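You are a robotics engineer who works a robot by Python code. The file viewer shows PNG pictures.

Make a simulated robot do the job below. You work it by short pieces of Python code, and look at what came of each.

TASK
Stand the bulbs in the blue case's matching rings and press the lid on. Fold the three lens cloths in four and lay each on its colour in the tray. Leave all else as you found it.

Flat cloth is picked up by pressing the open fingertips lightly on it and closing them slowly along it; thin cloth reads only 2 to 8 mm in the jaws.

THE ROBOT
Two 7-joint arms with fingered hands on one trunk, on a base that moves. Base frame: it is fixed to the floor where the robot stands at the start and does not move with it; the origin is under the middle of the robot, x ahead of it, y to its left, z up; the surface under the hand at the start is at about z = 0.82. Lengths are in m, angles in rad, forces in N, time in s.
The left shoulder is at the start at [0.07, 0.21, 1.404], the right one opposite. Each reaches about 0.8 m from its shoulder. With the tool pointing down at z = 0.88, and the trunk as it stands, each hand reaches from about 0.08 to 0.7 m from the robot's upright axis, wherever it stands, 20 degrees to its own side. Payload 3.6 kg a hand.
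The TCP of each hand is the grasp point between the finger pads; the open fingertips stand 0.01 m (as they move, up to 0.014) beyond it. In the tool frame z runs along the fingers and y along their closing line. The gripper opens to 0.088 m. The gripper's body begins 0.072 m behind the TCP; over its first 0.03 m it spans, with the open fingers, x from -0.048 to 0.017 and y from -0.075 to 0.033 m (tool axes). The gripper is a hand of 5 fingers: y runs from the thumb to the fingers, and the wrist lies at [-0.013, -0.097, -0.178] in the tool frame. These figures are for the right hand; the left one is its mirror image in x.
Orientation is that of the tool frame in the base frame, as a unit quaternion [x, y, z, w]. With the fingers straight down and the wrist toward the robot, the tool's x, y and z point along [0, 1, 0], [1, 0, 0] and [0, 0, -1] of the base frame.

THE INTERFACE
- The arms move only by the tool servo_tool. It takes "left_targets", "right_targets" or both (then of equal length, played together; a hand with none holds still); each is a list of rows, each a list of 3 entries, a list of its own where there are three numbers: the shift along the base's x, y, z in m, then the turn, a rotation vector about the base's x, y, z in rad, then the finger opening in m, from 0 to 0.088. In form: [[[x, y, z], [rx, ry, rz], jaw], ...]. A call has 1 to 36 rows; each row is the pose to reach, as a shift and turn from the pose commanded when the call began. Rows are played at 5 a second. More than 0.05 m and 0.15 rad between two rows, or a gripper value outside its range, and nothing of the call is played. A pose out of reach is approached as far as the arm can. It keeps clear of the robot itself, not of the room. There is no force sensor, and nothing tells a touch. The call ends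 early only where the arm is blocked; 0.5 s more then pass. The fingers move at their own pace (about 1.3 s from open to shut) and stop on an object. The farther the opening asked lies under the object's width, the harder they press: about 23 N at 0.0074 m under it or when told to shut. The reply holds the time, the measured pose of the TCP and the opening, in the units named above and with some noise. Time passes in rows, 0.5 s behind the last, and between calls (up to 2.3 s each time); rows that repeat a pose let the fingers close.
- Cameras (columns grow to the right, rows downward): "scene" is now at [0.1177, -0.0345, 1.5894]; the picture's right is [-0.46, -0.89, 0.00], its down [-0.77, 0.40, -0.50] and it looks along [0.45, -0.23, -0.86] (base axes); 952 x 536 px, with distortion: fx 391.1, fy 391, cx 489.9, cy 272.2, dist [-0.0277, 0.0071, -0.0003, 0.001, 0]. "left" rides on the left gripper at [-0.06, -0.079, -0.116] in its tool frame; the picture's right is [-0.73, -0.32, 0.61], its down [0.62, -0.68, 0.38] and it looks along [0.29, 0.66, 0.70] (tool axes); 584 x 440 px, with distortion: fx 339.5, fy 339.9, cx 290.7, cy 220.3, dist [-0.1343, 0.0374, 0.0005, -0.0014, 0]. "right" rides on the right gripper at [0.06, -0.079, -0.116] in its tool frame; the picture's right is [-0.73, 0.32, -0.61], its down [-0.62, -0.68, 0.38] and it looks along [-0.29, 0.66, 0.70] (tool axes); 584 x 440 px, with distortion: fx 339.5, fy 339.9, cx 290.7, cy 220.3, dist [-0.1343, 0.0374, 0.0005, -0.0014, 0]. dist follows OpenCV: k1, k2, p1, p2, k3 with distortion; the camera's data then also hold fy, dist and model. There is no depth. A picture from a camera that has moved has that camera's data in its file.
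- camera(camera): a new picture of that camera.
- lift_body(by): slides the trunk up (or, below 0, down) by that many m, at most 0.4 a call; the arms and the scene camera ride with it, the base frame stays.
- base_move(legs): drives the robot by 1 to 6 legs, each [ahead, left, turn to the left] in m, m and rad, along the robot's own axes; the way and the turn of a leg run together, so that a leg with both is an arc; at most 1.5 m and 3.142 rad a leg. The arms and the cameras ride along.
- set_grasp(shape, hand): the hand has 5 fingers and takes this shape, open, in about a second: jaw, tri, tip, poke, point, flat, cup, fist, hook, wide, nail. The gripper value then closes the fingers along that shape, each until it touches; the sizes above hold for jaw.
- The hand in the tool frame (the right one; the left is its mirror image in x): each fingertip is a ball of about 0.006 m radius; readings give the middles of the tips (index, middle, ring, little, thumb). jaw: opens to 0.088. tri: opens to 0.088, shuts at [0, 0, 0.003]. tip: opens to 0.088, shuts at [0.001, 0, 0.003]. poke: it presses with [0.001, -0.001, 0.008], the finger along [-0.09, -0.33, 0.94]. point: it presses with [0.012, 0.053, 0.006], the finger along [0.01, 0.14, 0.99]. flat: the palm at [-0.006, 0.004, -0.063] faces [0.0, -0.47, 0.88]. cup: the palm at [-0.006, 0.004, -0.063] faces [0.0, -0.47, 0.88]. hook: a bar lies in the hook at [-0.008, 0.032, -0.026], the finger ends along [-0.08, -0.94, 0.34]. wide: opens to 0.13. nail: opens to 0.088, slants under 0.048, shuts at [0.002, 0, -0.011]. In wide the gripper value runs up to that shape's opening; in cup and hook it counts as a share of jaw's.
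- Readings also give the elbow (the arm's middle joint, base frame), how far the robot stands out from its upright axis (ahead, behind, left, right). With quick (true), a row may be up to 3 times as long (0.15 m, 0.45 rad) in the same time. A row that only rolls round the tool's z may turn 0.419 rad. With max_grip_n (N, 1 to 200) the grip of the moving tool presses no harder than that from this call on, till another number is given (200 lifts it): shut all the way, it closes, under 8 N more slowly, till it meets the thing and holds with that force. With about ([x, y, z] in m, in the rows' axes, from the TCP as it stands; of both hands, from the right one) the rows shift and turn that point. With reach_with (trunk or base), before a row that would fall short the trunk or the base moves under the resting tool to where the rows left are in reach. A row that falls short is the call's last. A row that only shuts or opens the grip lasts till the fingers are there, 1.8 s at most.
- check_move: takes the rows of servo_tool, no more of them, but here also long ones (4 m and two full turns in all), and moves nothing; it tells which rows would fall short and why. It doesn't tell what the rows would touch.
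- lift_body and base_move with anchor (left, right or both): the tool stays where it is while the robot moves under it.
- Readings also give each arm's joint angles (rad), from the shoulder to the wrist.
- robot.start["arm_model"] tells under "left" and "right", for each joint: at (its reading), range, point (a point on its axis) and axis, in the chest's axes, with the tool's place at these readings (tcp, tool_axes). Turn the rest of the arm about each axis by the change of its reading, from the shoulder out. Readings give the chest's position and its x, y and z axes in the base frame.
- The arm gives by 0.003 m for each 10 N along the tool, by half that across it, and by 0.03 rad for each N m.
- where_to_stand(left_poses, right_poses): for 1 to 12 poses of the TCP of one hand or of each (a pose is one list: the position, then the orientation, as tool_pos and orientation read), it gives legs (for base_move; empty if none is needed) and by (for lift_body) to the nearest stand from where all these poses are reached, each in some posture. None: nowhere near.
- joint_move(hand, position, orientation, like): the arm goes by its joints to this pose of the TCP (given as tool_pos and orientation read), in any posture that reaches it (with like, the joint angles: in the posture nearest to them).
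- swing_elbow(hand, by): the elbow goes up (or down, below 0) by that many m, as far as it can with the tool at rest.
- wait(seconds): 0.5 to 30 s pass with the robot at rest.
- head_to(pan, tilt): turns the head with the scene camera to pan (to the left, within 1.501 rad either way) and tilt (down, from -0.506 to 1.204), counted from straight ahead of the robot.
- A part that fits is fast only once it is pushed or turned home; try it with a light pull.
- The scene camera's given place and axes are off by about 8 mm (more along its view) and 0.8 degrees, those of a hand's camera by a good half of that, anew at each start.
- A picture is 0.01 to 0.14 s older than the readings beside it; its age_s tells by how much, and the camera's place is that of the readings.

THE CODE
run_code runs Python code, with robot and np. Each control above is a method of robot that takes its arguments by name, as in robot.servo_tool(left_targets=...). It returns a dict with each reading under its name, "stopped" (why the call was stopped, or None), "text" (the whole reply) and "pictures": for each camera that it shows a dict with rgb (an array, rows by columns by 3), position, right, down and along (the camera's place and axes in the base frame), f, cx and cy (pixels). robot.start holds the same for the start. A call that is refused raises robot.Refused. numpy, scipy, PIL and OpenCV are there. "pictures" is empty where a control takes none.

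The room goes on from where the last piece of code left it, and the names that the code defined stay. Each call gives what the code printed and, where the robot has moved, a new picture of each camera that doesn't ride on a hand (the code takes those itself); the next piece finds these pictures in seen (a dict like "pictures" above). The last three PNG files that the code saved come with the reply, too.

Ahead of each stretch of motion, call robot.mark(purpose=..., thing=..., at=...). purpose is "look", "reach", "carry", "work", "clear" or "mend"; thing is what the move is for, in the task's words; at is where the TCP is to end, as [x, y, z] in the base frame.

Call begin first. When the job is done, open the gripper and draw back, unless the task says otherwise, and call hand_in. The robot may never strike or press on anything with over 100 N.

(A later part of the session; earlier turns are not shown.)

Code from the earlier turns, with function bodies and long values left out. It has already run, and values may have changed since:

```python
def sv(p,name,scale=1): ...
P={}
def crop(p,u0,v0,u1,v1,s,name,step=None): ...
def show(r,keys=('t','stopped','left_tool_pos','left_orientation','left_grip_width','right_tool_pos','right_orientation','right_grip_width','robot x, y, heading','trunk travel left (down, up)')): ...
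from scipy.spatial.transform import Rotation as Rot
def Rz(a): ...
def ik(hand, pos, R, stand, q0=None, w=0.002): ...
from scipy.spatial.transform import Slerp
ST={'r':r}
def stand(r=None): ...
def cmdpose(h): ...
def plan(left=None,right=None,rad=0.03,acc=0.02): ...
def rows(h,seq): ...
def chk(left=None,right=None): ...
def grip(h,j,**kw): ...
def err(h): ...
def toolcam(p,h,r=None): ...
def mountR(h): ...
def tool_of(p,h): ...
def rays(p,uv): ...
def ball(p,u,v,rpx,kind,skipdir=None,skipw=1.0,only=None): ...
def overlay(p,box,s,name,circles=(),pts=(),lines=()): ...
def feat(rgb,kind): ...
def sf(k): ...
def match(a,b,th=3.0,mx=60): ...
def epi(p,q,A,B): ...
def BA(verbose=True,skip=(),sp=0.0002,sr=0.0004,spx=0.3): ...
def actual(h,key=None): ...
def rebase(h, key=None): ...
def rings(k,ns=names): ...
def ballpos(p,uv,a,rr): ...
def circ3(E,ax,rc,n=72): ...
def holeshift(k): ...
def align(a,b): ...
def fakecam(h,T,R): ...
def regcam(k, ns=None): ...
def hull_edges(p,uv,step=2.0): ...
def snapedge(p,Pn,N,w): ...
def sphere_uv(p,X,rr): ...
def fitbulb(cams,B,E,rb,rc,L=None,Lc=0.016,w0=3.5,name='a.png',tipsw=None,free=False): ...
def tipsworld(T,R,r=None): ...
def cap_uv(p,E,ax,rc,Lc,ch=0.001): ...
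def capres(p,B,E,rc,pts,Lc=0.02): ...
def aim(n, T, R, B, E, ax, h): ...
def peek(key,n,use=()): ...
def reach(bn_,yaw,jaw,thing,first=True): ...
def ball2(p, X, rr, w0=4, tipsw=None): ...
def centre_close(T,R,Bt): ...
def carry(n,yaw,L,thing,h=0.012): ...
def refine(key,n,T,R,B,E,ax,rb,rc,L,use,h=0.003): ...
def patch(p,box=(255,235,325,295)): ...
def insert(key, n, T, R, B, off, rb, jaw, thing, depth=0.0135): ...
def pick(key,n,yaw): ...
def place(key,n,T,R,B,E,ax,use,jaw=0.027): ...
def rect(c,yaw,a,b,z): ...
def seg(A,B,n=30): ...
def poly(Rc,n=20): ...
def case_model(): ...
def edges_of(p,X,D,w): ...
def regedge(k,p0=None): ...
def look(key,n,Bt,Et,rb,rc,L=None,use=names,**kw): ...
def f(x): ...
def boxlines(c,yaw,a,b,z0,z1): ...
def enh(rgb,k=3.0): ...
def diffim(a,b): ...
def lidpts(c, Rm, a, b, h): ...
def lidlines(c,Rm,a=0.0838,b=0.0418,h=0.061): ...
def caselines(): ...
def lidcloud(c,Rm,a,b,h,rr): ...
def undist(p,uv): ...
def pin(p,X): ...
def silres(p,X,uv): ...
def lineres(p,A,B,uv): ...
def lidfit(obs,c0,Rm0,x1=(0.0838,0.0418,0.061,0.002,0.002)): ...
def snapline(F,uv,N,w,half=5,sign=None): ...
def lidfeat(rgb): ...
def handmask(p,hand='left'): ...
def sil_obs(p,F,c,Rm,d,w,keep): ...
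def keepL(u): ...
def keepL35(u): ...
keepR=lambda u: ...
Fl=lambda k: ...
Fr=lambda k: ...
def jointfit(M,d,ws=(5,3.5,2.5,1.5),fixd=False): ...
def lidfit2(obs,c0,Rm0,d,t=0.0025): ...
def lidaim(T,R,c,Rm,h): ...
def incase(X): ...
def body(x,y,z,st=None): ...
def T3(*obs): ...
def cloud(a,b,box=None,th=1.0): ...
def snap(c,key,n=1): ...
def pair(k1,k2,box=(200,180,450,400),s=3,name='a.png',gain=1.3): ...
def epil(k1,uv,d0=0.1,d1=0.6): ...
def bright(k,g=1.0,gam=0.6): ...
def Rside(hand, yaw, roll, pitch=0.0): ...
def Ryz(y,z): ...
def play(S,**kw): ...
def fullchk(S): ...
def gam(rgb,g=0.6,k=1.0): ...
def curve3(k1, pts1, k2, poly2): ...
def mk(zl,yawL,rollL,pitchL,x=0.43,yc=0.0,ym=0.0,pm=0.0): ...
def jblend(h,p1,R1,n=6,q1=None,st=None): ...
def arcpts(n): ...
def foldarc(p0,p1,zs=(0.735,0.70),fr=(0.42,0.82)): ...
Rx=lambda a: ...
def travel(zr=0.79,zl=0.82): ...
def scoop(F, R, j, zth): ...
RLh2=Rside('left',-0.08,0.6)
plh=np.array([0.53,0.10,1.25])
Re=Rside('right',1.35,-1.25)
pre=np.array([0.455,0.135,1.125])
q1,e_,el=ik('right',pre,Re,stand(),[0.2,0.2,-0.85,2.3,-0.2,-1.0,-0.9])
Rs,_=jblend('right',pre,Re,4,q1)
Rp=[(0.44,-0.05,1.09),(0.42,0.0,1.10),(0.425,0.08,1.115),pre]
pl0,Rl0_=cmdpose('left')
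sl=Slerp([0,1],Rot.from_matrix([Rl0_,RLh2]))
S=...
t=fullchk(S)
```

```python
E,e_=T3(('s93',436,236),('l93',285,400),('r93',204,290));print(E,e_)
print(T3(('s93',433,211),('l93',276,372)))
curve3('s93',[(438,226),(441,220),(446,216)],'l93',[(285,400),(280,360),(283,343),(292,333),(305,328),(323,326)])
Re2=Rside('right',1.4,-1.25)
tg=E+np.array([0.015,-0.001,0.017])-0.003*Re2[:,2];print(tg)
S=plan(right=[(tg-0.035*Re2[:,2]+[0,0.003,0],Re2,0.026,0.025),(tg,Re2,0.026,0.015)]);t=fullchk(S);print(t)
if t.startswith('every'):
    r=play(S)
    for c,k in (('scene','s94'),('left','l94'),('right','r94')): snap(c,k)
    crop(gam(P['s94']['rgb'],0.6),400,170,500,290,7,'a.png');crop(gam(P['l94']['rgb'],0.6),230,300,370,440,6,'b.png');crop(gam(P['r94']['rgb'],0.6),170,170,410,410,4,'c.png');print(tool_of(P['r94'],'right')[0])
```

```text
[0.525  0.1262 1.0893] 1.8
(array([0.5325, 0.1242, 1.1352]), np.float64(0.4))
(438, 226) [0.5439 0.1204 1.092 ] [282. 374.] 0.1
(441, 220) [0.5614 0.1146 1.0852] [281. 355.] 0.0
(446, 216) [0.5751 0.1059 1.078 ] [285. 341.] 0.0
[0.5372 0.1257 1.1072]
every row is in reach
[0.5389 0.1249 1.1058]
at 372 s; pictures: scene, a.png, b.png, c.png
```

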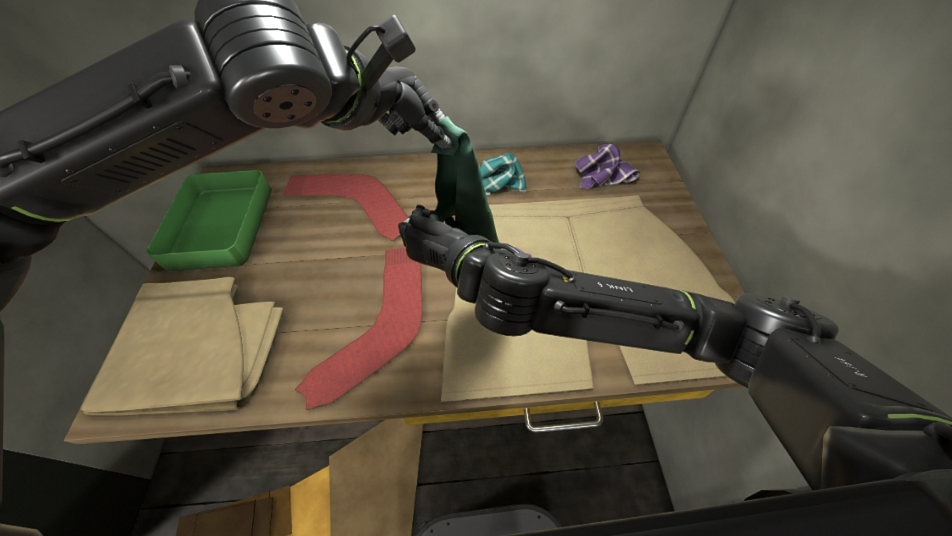

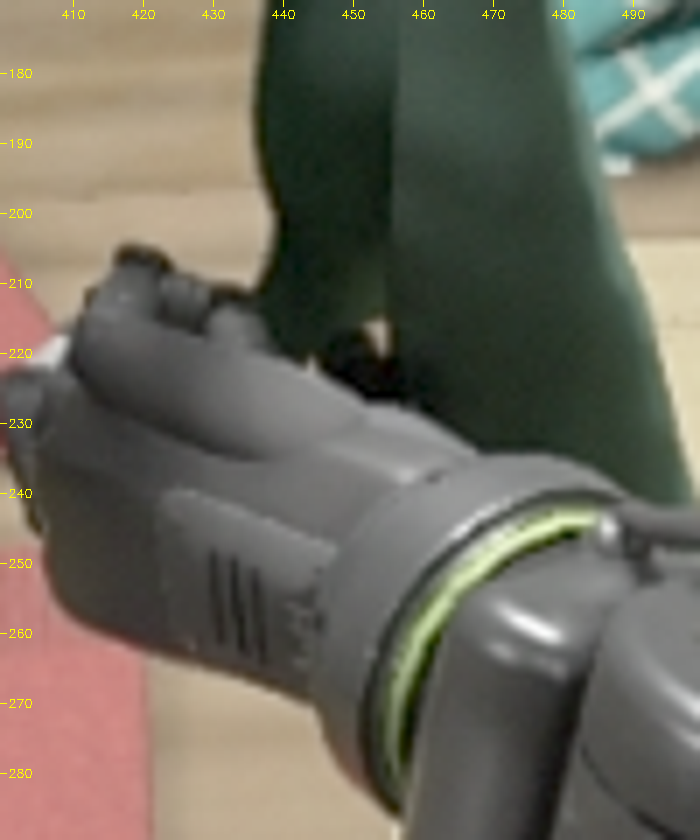

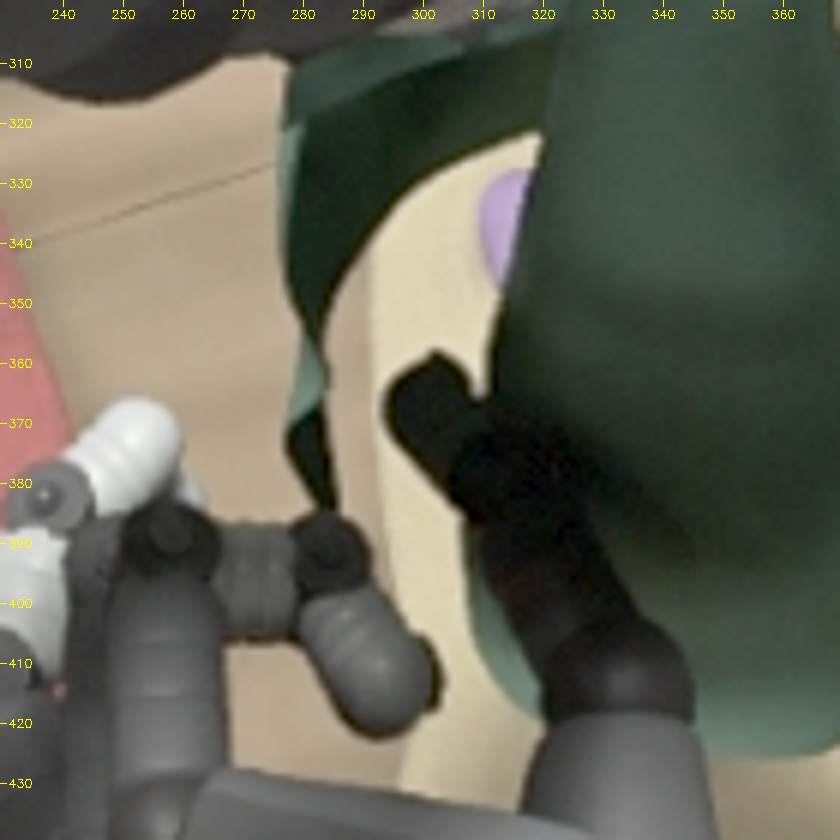

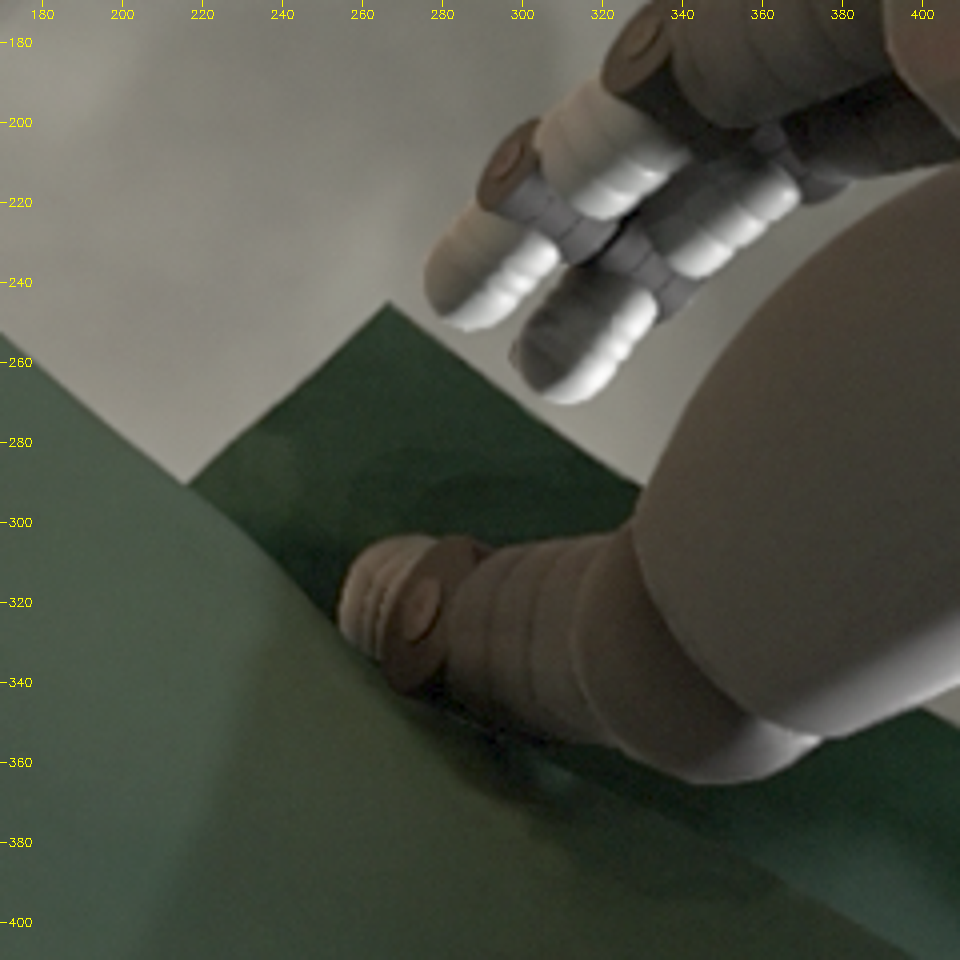

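```python
robot.mark(purpose='work',thing='green lens cloth',at=[0.50,0.05,1.25])
p0,R0=cmdpose('right')
r=play({'right':[(p0+0.002*R0[:,2],R0,0.015),(p0+0.003*R0[:,2],R0,0.0)]+[(p0+0.003*R0[:,2],R0,0.0)]*2},max_grip_n=12);print(r['right_grip_width'],r['right_fingertips'])
snap('right','r95');crop(gam(P['r95']['rgb'],0.6),170,170,410,410,4,'c.png')
S=plan(right=[((0.50,0.125,1.205),Rside('right',1.35,-0.95),0.0,0.03)],left=[((0.54,0.095,1.335),RLh2,0.0,0.03)]);t=fullchk(S);print(t)
if t.startswith('every'):
    r=play(S);show(r)
    snap('left','l95');sv(gam(P['l95']['rgb'],0.7),'b.png',1.5)
```

```text
0.0001 [[0.0057, -0.0024, 0.0024], [-0.0048, 0.0023, 0.0039], [-0.0215, -0.0059, -0.0494], [-0.0299, -0.0069, -0.0547], [-0.0018, -0.0053, 0.0031]]
every row is in reach
{'t': 375.5, 'stopped': None, 'left_tool_pos': [0.5401, 0.0952, 1.3352], 'left_orientation': [0.701, 0.648, -0.219, 0.199], 'left_grip_width': 0.0, 'right_tool_pos': [0.4996, 0.1233, 1.2038], 'right_orientation': [0.096, 0.884, -0.051, 0.455], 'right_grip_width': 0.0001, 'robot x, y, heading': [0.0194, 0.136, -0.082], 'trunk travel left (down, up)': [-0.861, 0.079]}
at 376 s; pictures: scene, c.png, b.png
```

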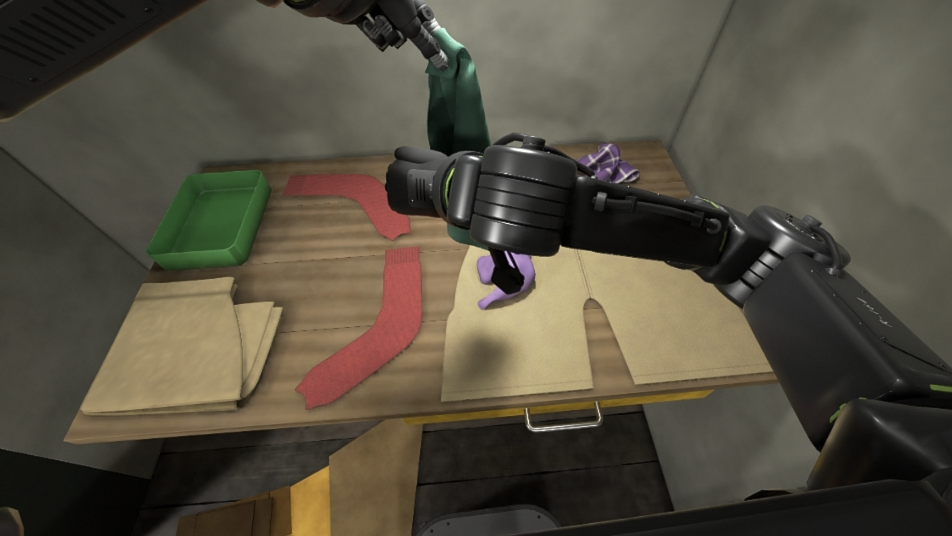

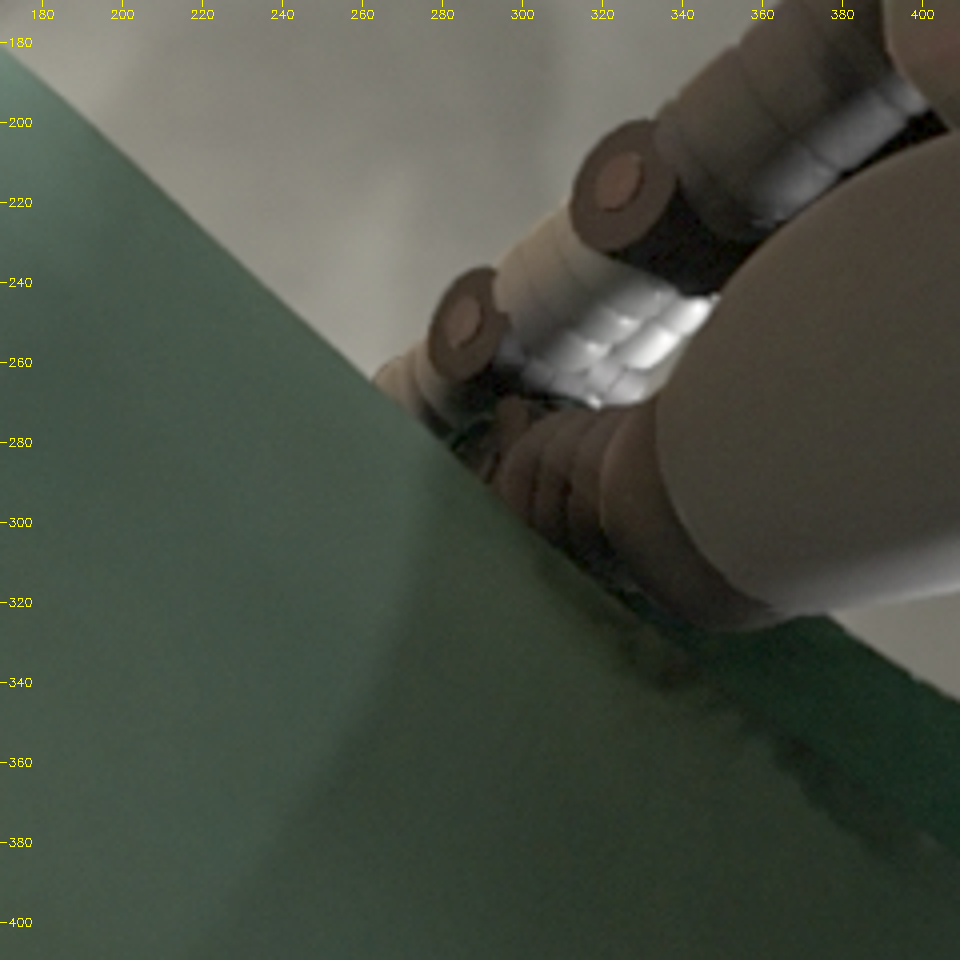

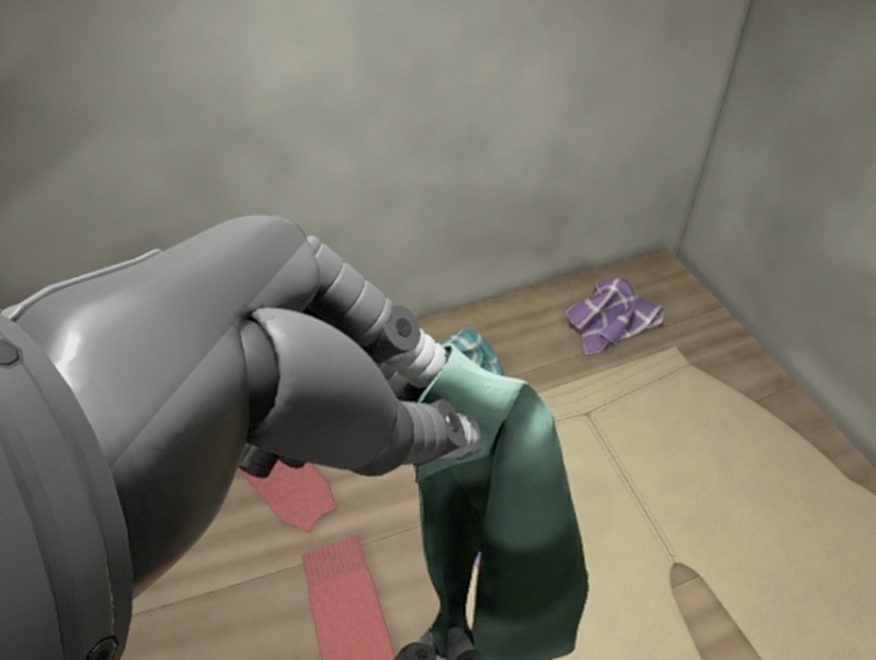

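```python
snap('right','r96');crop(gam(P['r96']['rgb'],0.55),170,170,410,410,4,'c.png');crop(gam(P['l95']['rgb'],0.55),240,340,380,440,6,'b.png');print(ST['r']['right_fingertips'])
```

```text
[[0.0057, -0.0024, 0.0024], [-0.0048, 0.0023, 0.0039], [-0.0217, -0.0043, -0.0547], [-0.0311, -0.0053, -0.0591], [-0.0018, -0.0053, 0.0031]]
at 376 s; pictures: c.png, b.png
```

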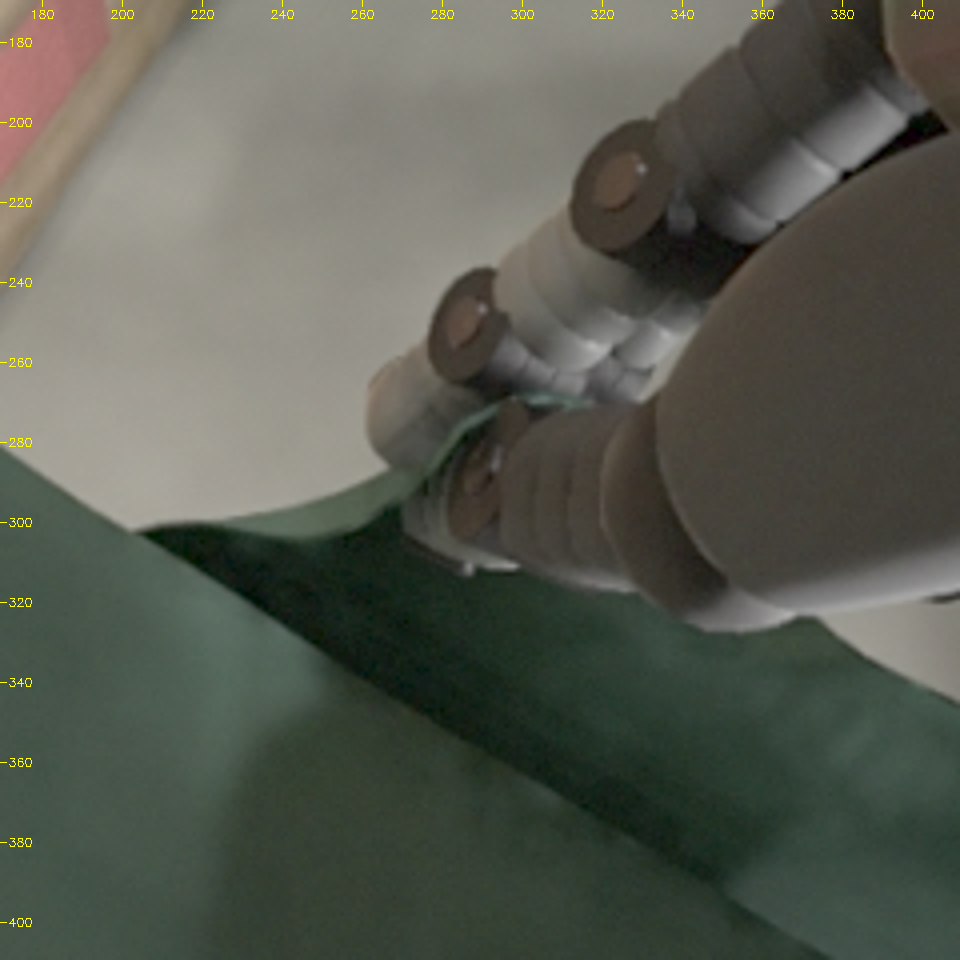

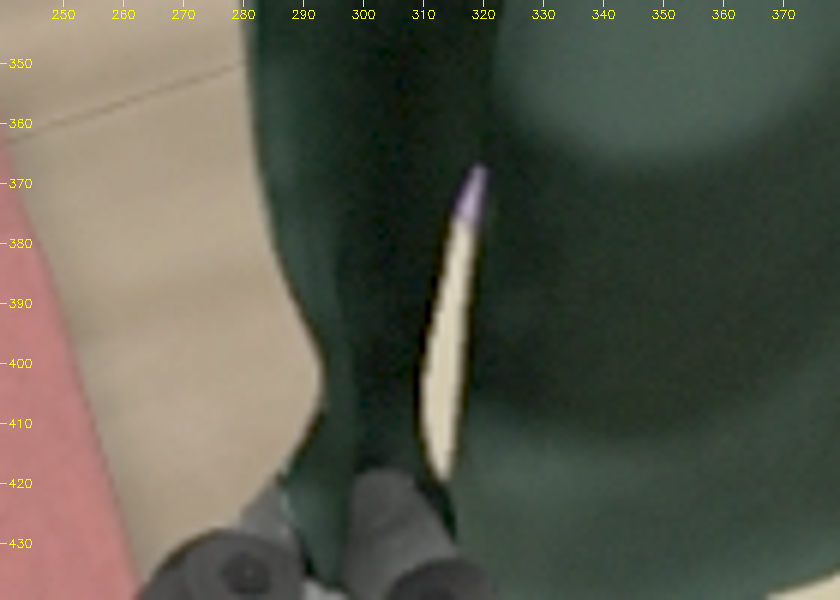

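```python
grip('left',0.04)
pl0,Rl0_=cmdpose('left');pr0,Rr0_=cmdpose('right')
Rh=Rside('right',0.0,0.9);prh=np.array([0.52,0.07,1.25])
q1,e_,el=ik('right',prh,Rh,stand(),[1.4,0.9,-1.4,2.0,1.4,-0.8,1.2]);print(q1.round(2),e_)
Rs,_=jblend('right',prh,Rh,3,q1)
Rw=Rside('left',-0.4,0.9)
S=plan(left=[(pl0+[0,0.04,0.03],Rl0_,0.04,0.03),((0.52,0.25,1.32),Rside('left',-0.2,0.7),0.04),((0.48,0.30,1.2),Rside('left',-0.3,0.8),0.04),((0.45,0.28,1.10),Rw,0.04)],
       right=[(pr0+[0,0,0.005],Rr0_,0.0),(pr0+(prh-pr0)*0.35,Rs[0],0.0),(pr0+(prh-pr0)*0.7,Rs[1],0.0),(prh,Rh,0.0)],rad=0.05)
t=fullchk(S);print(len(S['left']),t)
if t.startswith('every'):
    r=play(S);show(r);print(r['left_joint angles'],r['right_joint angles'])
    for c,k in (('scene','s97'),('left','l97'),('right','r97')): snap(c,k)
    crop(gam(P['s97']['rgb'],0.6),390,120,560,340,4,'a.png');sv(gam(P['l97']['rgb'],0.7),'b.png',1.6);sv(gam(P['r97']['rgb'],0.7),'c.png',1.6)
```

```text
[ 1.4   0.9  -1.28  2.09  1.19 -0.76  1.54] 8.203886227502444e-06
20 every row is in reach
{'t': 382.2, 'stopped': None, 'left_tool_pos': [0.4514, 0.2801, 1.0993], 'left_orientation': [0.75, 0.499, -0.362, 0.239], 'left_grip_width': 0.0398, 'right_tool_pos': [0.5216, 0.067, 1.2494], 'right_orientation': [0.637, 0.636, 0.307, -0.307], 'right_grip_width': 0.0001, 'robot x, y, heading': [0.0194, 0.136, -0.082], 'trunk travel left (down, up)': [-0.861, 0.079]}
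[0.955, 1.396, -1.321, 2.087, 2.18, -0.459, 0.082] [0.948, 0.709, -0.712, 2.098, 1.105, -1.112, 1.342]
at 383 s; pictures: scene, a.png, b.png, c.png
```

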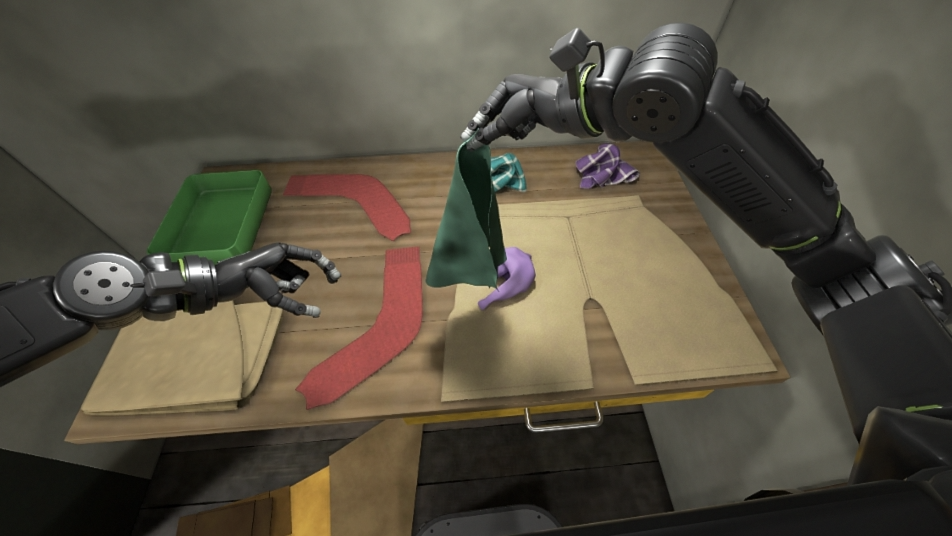

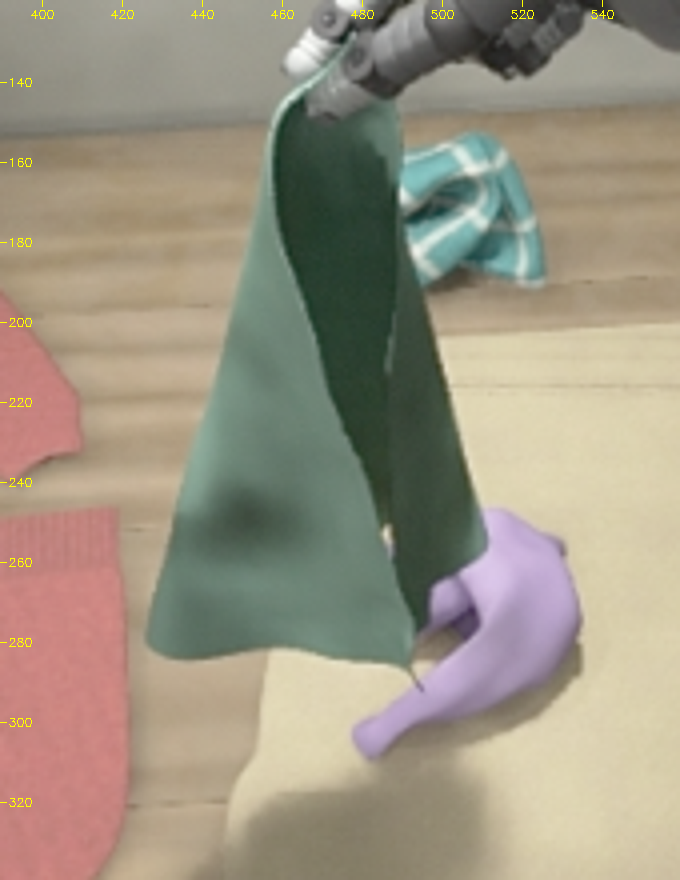

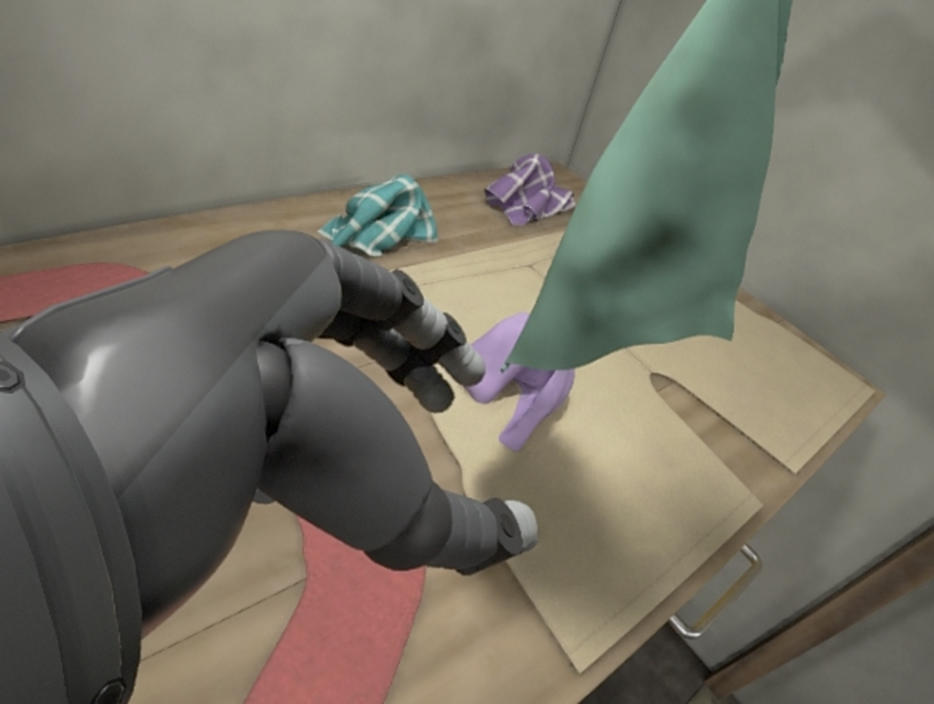

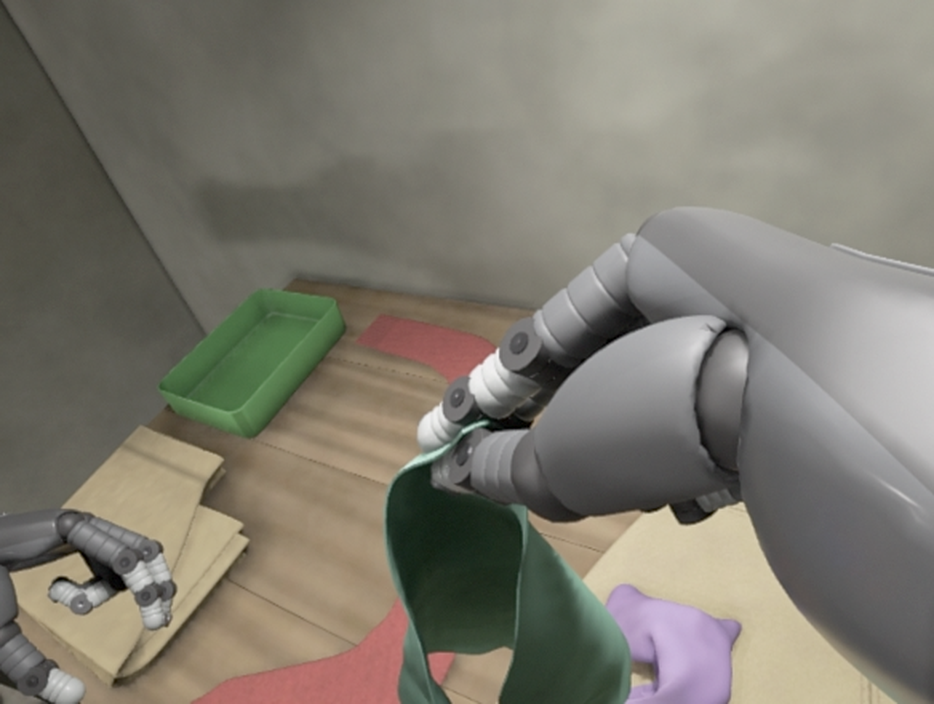

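```python
for c,k in (('scene','s98'),('left','l98')): snap(c,k)
crop(gam(P['s98']['rgb'],0.6),440,220,530,310,10,'a.png');crop(gam(P['l98']['rgb'],0.7),380,100,510,240,7,'b.png')
print(T3(('s97',495,292),('l97',458,211)))
```

```text
(array([0.4405, 0.056 , 1.0508]), np.float64(0.4))
at 386 s; pictures: a.png, b.png
```

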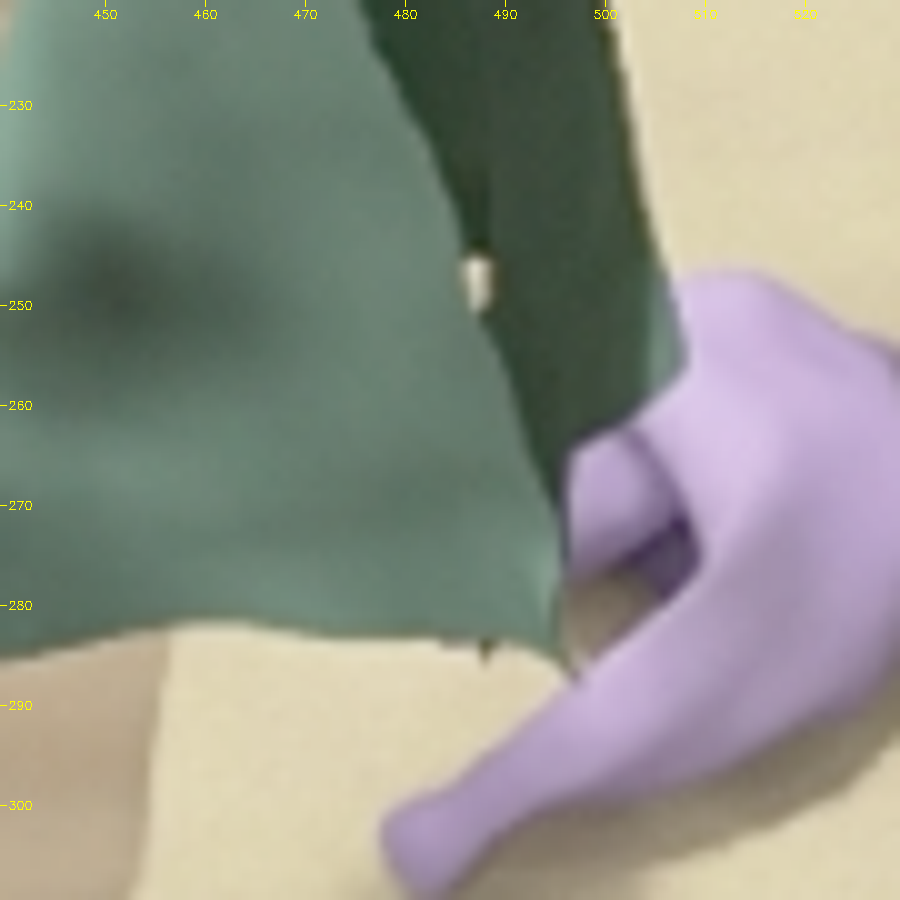

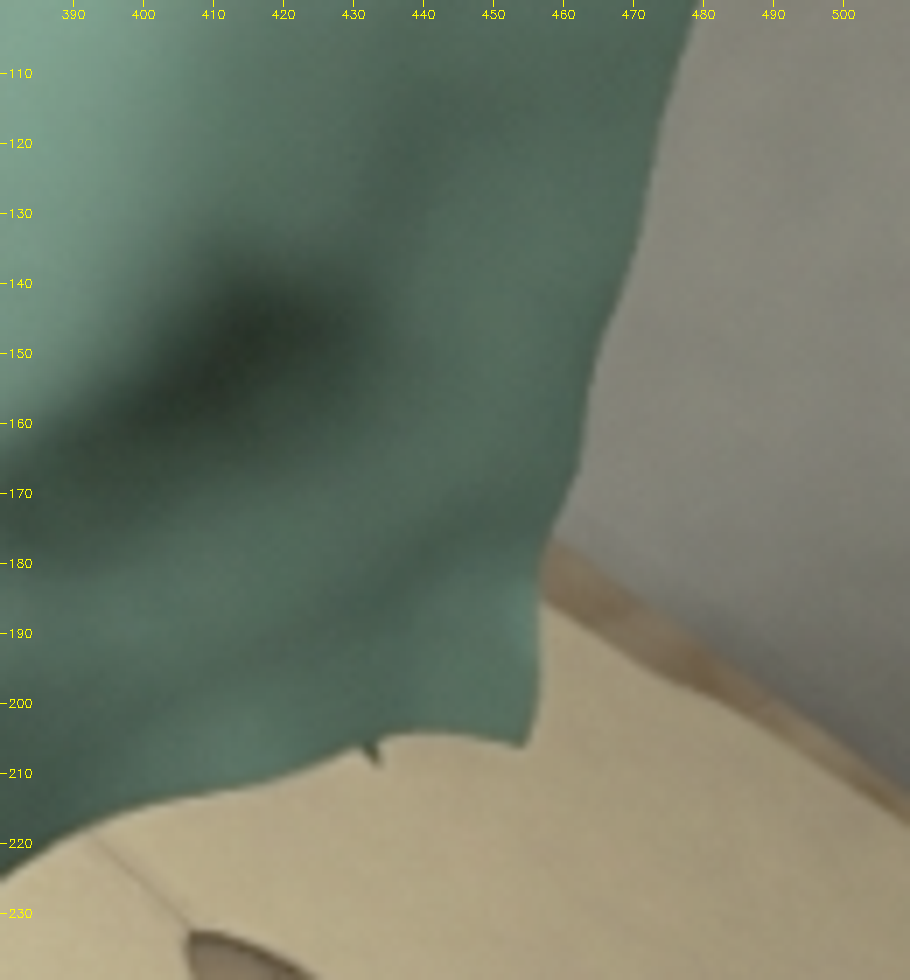

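```python
print('H',T3(('s98',497.5,288),('l98',454.5,206)));print('G',T3(('s98',488,286),('l98',434,209)))
curve3('s98',[(495.5,280),(495.5,272),(491,260),(485,243)],'l98',[(454.5,206),(456.5,195),(457,182),(462,167),(465,150),(472,130),(478,100)])
curve3('s98',[(493,285),(485,283.5),(475,283),(462,281.5),(445,285)],'l98',[(454.5,206),(440,204),(430,207),(415,212),(395,217),(380,225),(350,232),(318,225)])
for yaw,roll,pos in ((-1.0,-1.2,(0.455,0.066,1.065)),(-1.0,-1.7,(0.455,0.066,1.065)),(-1.3,-1.2,(0.455,0.066,1.065)),(-1.6,-1.2,(0.455,0.066,1.065)),(-1.3,-1.7,(0.455,0.066,1.065)),(-0.9,1.5,(0.455,0.066,1.065))):
    q,e_,el=ik('left',pos,Rside('left',yaw,roll),stand(),[0.6,0.4,-1.2,2.2,-0.3,-1.1,-0.5] if roll<0 else ST['r']['left_joint angles']);print('L',yaw,roll,q.round(2),round(e_,4),el.round(2))
```

```text
H (array([0.4467, 0.0512, 1.0504]), np.float64(0.4))
G (array([0.4595, 0.0626, 1.0407]), np.float64(0.1))
(495.5, 280) [0.4516 0.0533 1.065 ] [457. 192.] 0.1
(495.5, 272) [0.457  0.0523 1.0767] [458. 179.] 0.1
(491, 260) [0.4615 0.0578 1.0997] [464. 157.] 0.1
(485, 243) [0.467  0.0647 1.1306] [473. 125.] 0.1
(493, 285) [0.4555 0.056  1.0472] [443. 204.] 0.1
(485, 283.5) [0.4999 0.0601 0.9873] [385. 223.] 0.0
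(475, 283) [0.4779 0.0792 1.0263] [405. 214.] 0.0
(462, 281.5) [0.5205 0.0959 0.9734] [348. 232.] 0.0
(445, 285) [0.443  0.1239 1.0854] [442. 204.] 0.1
L -1.0 -1.2 [-0.06 -0.15 -0.89  2.   -1.02 -1.1  -0.58] 0.0 [0.1  0.27 1.02]
L -1.0 -1.7 [-0.03 -0.04 -0.98  1.78 -1.59 -0.97 -0.28] 0.0 [0.11 0.3  1.02]
L -1.3 -1.2 [-0.01  0.06 -0.87  2.16 -0.62 -0.99 -0.76] 0.0 [0.12 0.33 1.02]
L -1.6 -1.2 [ 0.17  0.34 -0.91  2.23 -0.21 -0.88 -0.8 ] 0.0 [0.18 0.41 1.03]
L -1.3 -1.7 [ 0.02  0.2  -1.03  1.95 -1.36 -0.76 -0.29] 0.0 [0.13 0.37 1.02]
L -0.9 1.5 [ 0.64  0.41 -0.88  1.32  2.26 -1.11 -0.08] 0.0 [0.3  0.43 1.1 ]
at 386 s; pictures: none, as the robot has not moved
```

```python
Rh2=Rside('right',-0.22,0.9);prh2=np.array([0.595,0.12,1.25])
Hn=prh2+Rz(-0.22)@(np.array([0.4467,0.0512,1.0504])-prh);print(Hn)
Rb_=Rside('left',-1.2,-1.25);pre=Hn+[0,0,0.012]-0.05*Rb_[:,2]
q1,e_,el=ik('left',pre,Rb_,stand(),[0.1,0.2,-0.9,2.2,-0.5,-1.0,-0.7]);print(q1.round(2),e_,el.round(2))
Rs,_=jblend('left',pre,Rb_,4,q1)
Lp=[(0.45,0.27,1.095),(0.445,0.23,1.09),(0.45,0.16,1.085),pre]
pr0,Rr0_=cmdpose('right');sl=Slerp([0,1],Rot.from_matrix([Rr0_,Rh2]))
S=plan(left=[(Lp[i],Rs[i],0.028) for i in range(4)],right=[(pr0+(prh2-pr0)*f,sl(f).as_matrix(),0.0) for f in (0.4,0.8,1.0,1.0)],rad=0.04)
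robot.mark(purpose='reach',thing='green lens cloth',at=Hn.tolist())
t=fullchk(S);print(len(S['left']),t)
if t.startswith('every'):
    r=play(S);show(r);print(r['left_joint angles'],r['right_joint angles'])
    for c,k in (('scene','s99'),('left','l99'),('right','r99')): snap(c,k)
    crop(gam(P['s99']['rgb'],0.6),370,150,490,290,7,'a.png');sv(gam(P['l99']['rgb'],0.6),'b.png',1.8);sv(gam(P['r99']['rgb'],0.7),'c.png',1.5)
```

```text
[0.5194 0.1176 1.0504]
[-0.02  0.06 -0.8   2.18 -0.68 -0.99 -0.76] 1.7841930859549666e-05 [0.12 0.34 1.02]
23 every row is in reach
{'t': 391.6, 'stopped': None, 'left_tool_pos': [0.4747, 0.1004, 1.0787], 'left_orientation': [0.798, 0.148, 0.575, -0.106], 'left_grip_width': 0.0297, 'right_tool_pos': [0.5966, 0.1176, 1.2496], 'right_orientation': [0.703, 0.564, 0.337, -0.272], 'right_grip_width': 0.0001, 'robot x, y, heading': [0.0194, 0.136, -0.082], 'trunk travel left (down, up)': [-0.861, 0.079]}
[0.552, 0.379, -1.314, 2.187, -0.576, -1.398, -0.187] [1.066, 0.447, -0.841, 1.876, 0.764, -1.185, 1.566]
at 392 s; pictures: scene, a.png, b.png, c.png
```

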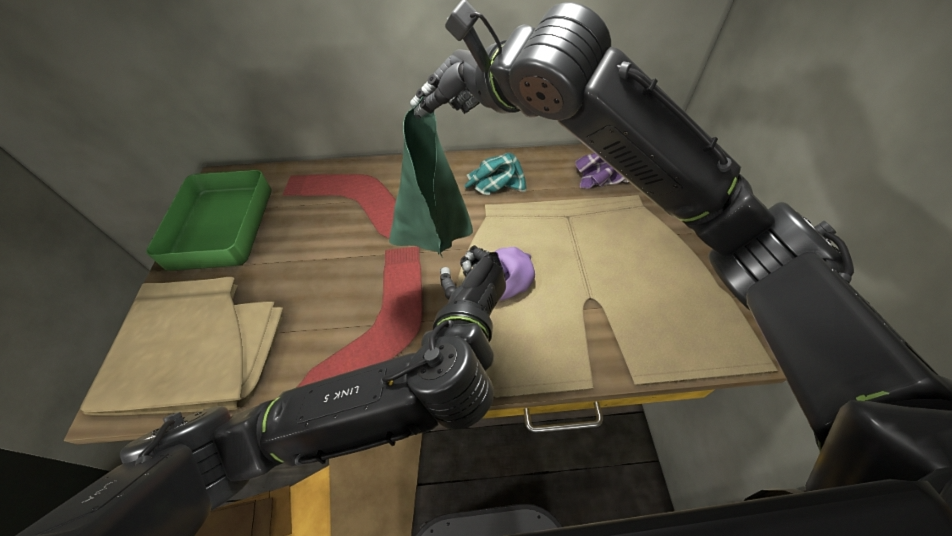

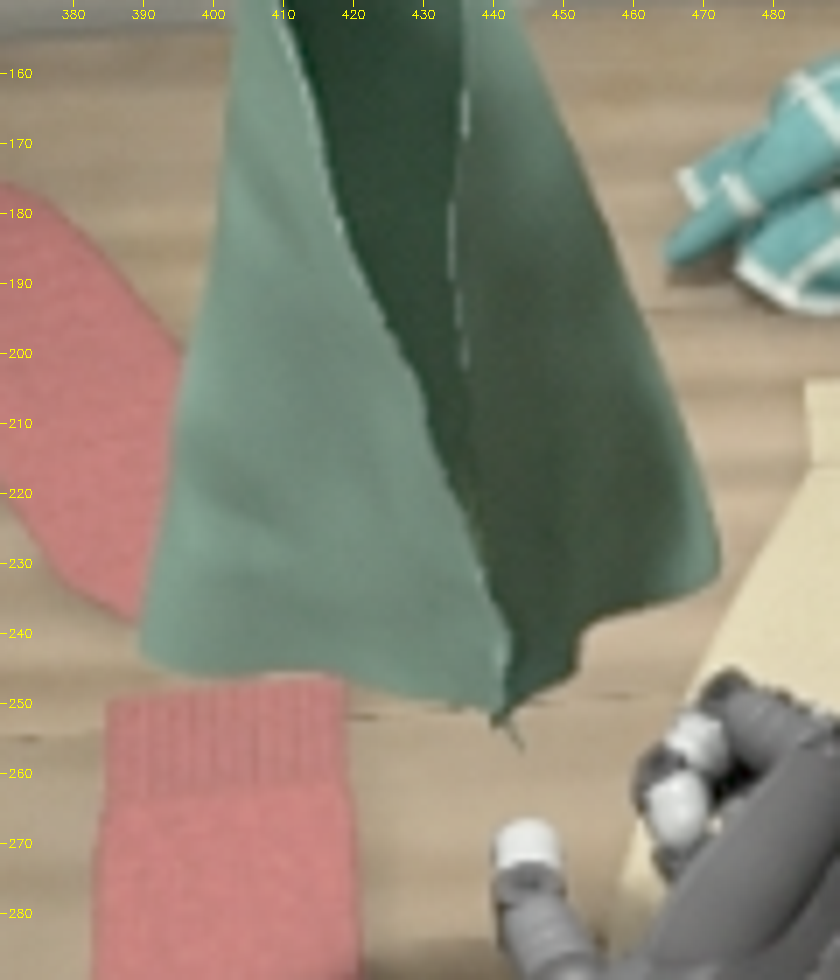

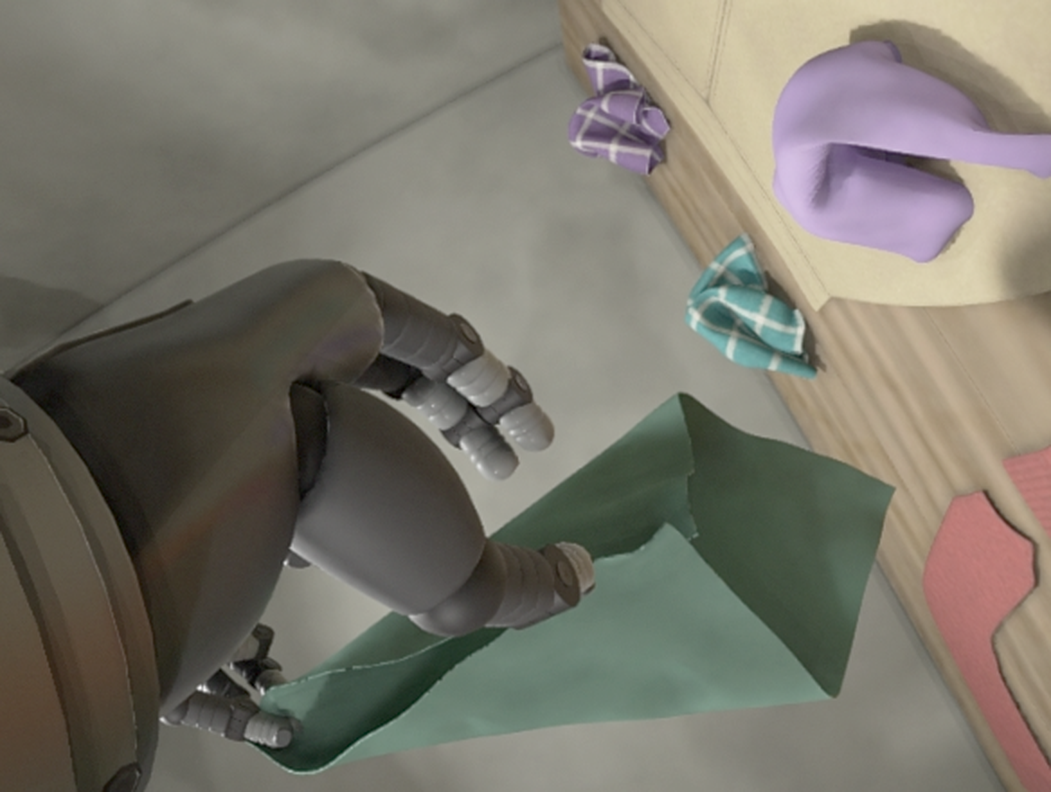

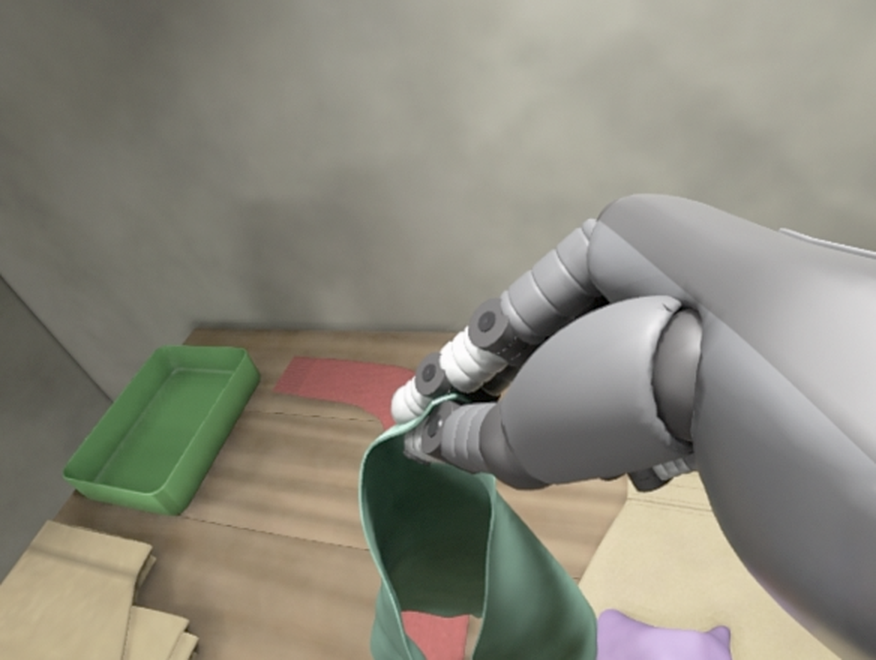

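```python
for c,k in (('scene','s100'),('left','l100')): snap(c,k)
crop(gam(P['s100']['rgb'],0.6),410,210,470,270,14,'a.png');crop(gam(P['l100']['rgb'],0.6),320,240,430,350,8,'b.png')
print('H',T3(('s99',444,256),('l99',371,290)),'G',T3(('s99',440,253),('l99',387,298)))
```

```text
H (array([0.5203, 0.1185, 1.049 ]), np.float64(0.6)) G (array([0.5328, 0.1251, 1.0421]), np.float64(2.4))
at 395 s; pictures: a.png, b.png
```

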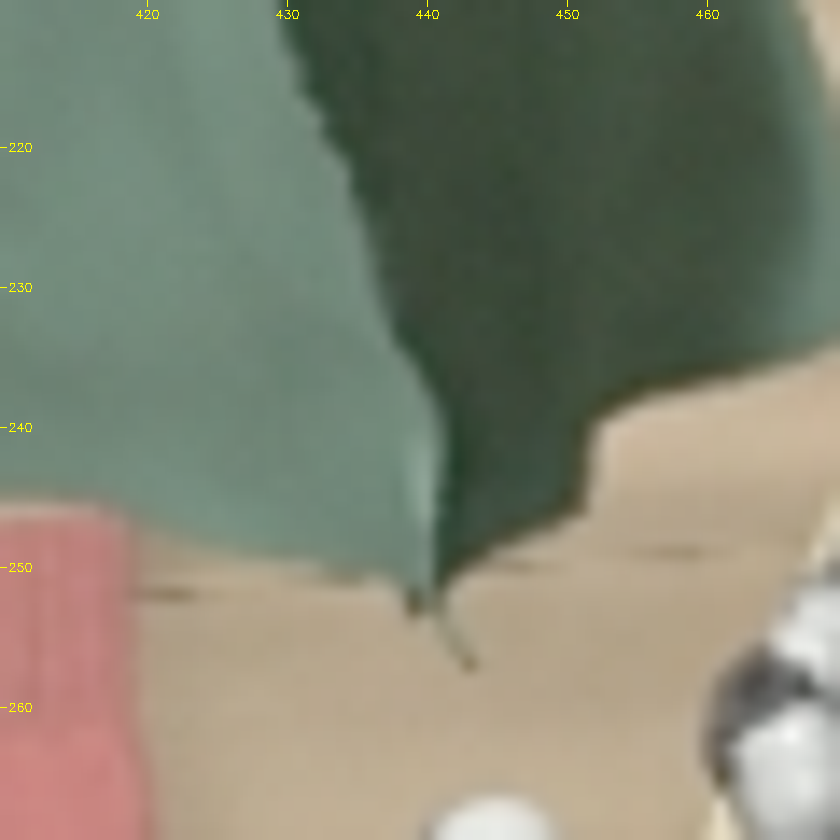

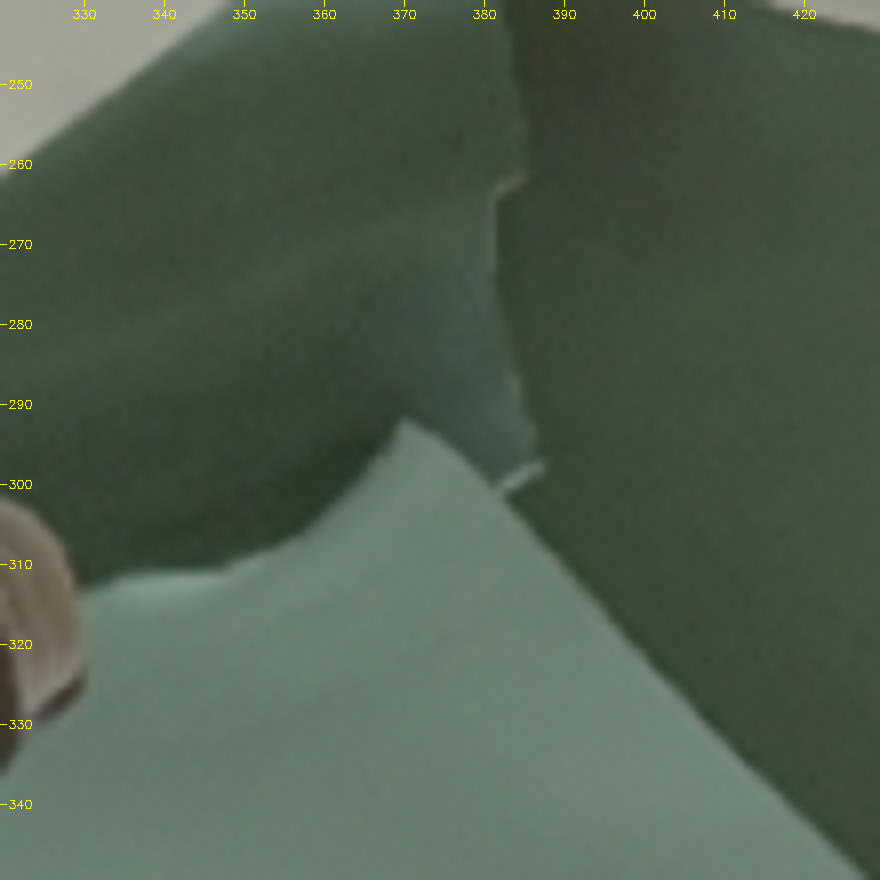

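```python
Hn=np.array([0.5203,0.119,1.049]);tg=Hn+[0.0135,0.006,0.014]-0.003*Rb_[:,2]
S=plan(left=[(tg-0.025*Rb_[:,2]+0.003*Rb_[:,1],Rb_,0.022,0.02),(tg,Rb_,0.022,0.012)]);t=fullchk(S);print(t)
if t.startswith('every'):
    r=play(S);print(r['left_joint angles'])
    for c,k in (('scene','s101'),('left','l101')): snap(c,k)
    crop(gam(P['s101']['rgb'],0.6),410,210,480,280,12,'a.png');crop(gam(P['l101']['rgb'],0.6),240,200,400,360,6,'b.png');print(tool_of(P['l101'],'left')[0]-tg)
```

```text
every row is in reach
[0.468, 0.412, -1.103, 2.072, -0.51, -1.155, -0.258]
[0.0014 0.0004 0.001 ]
at 399 s; pictures: scene, a.png, b.png
```

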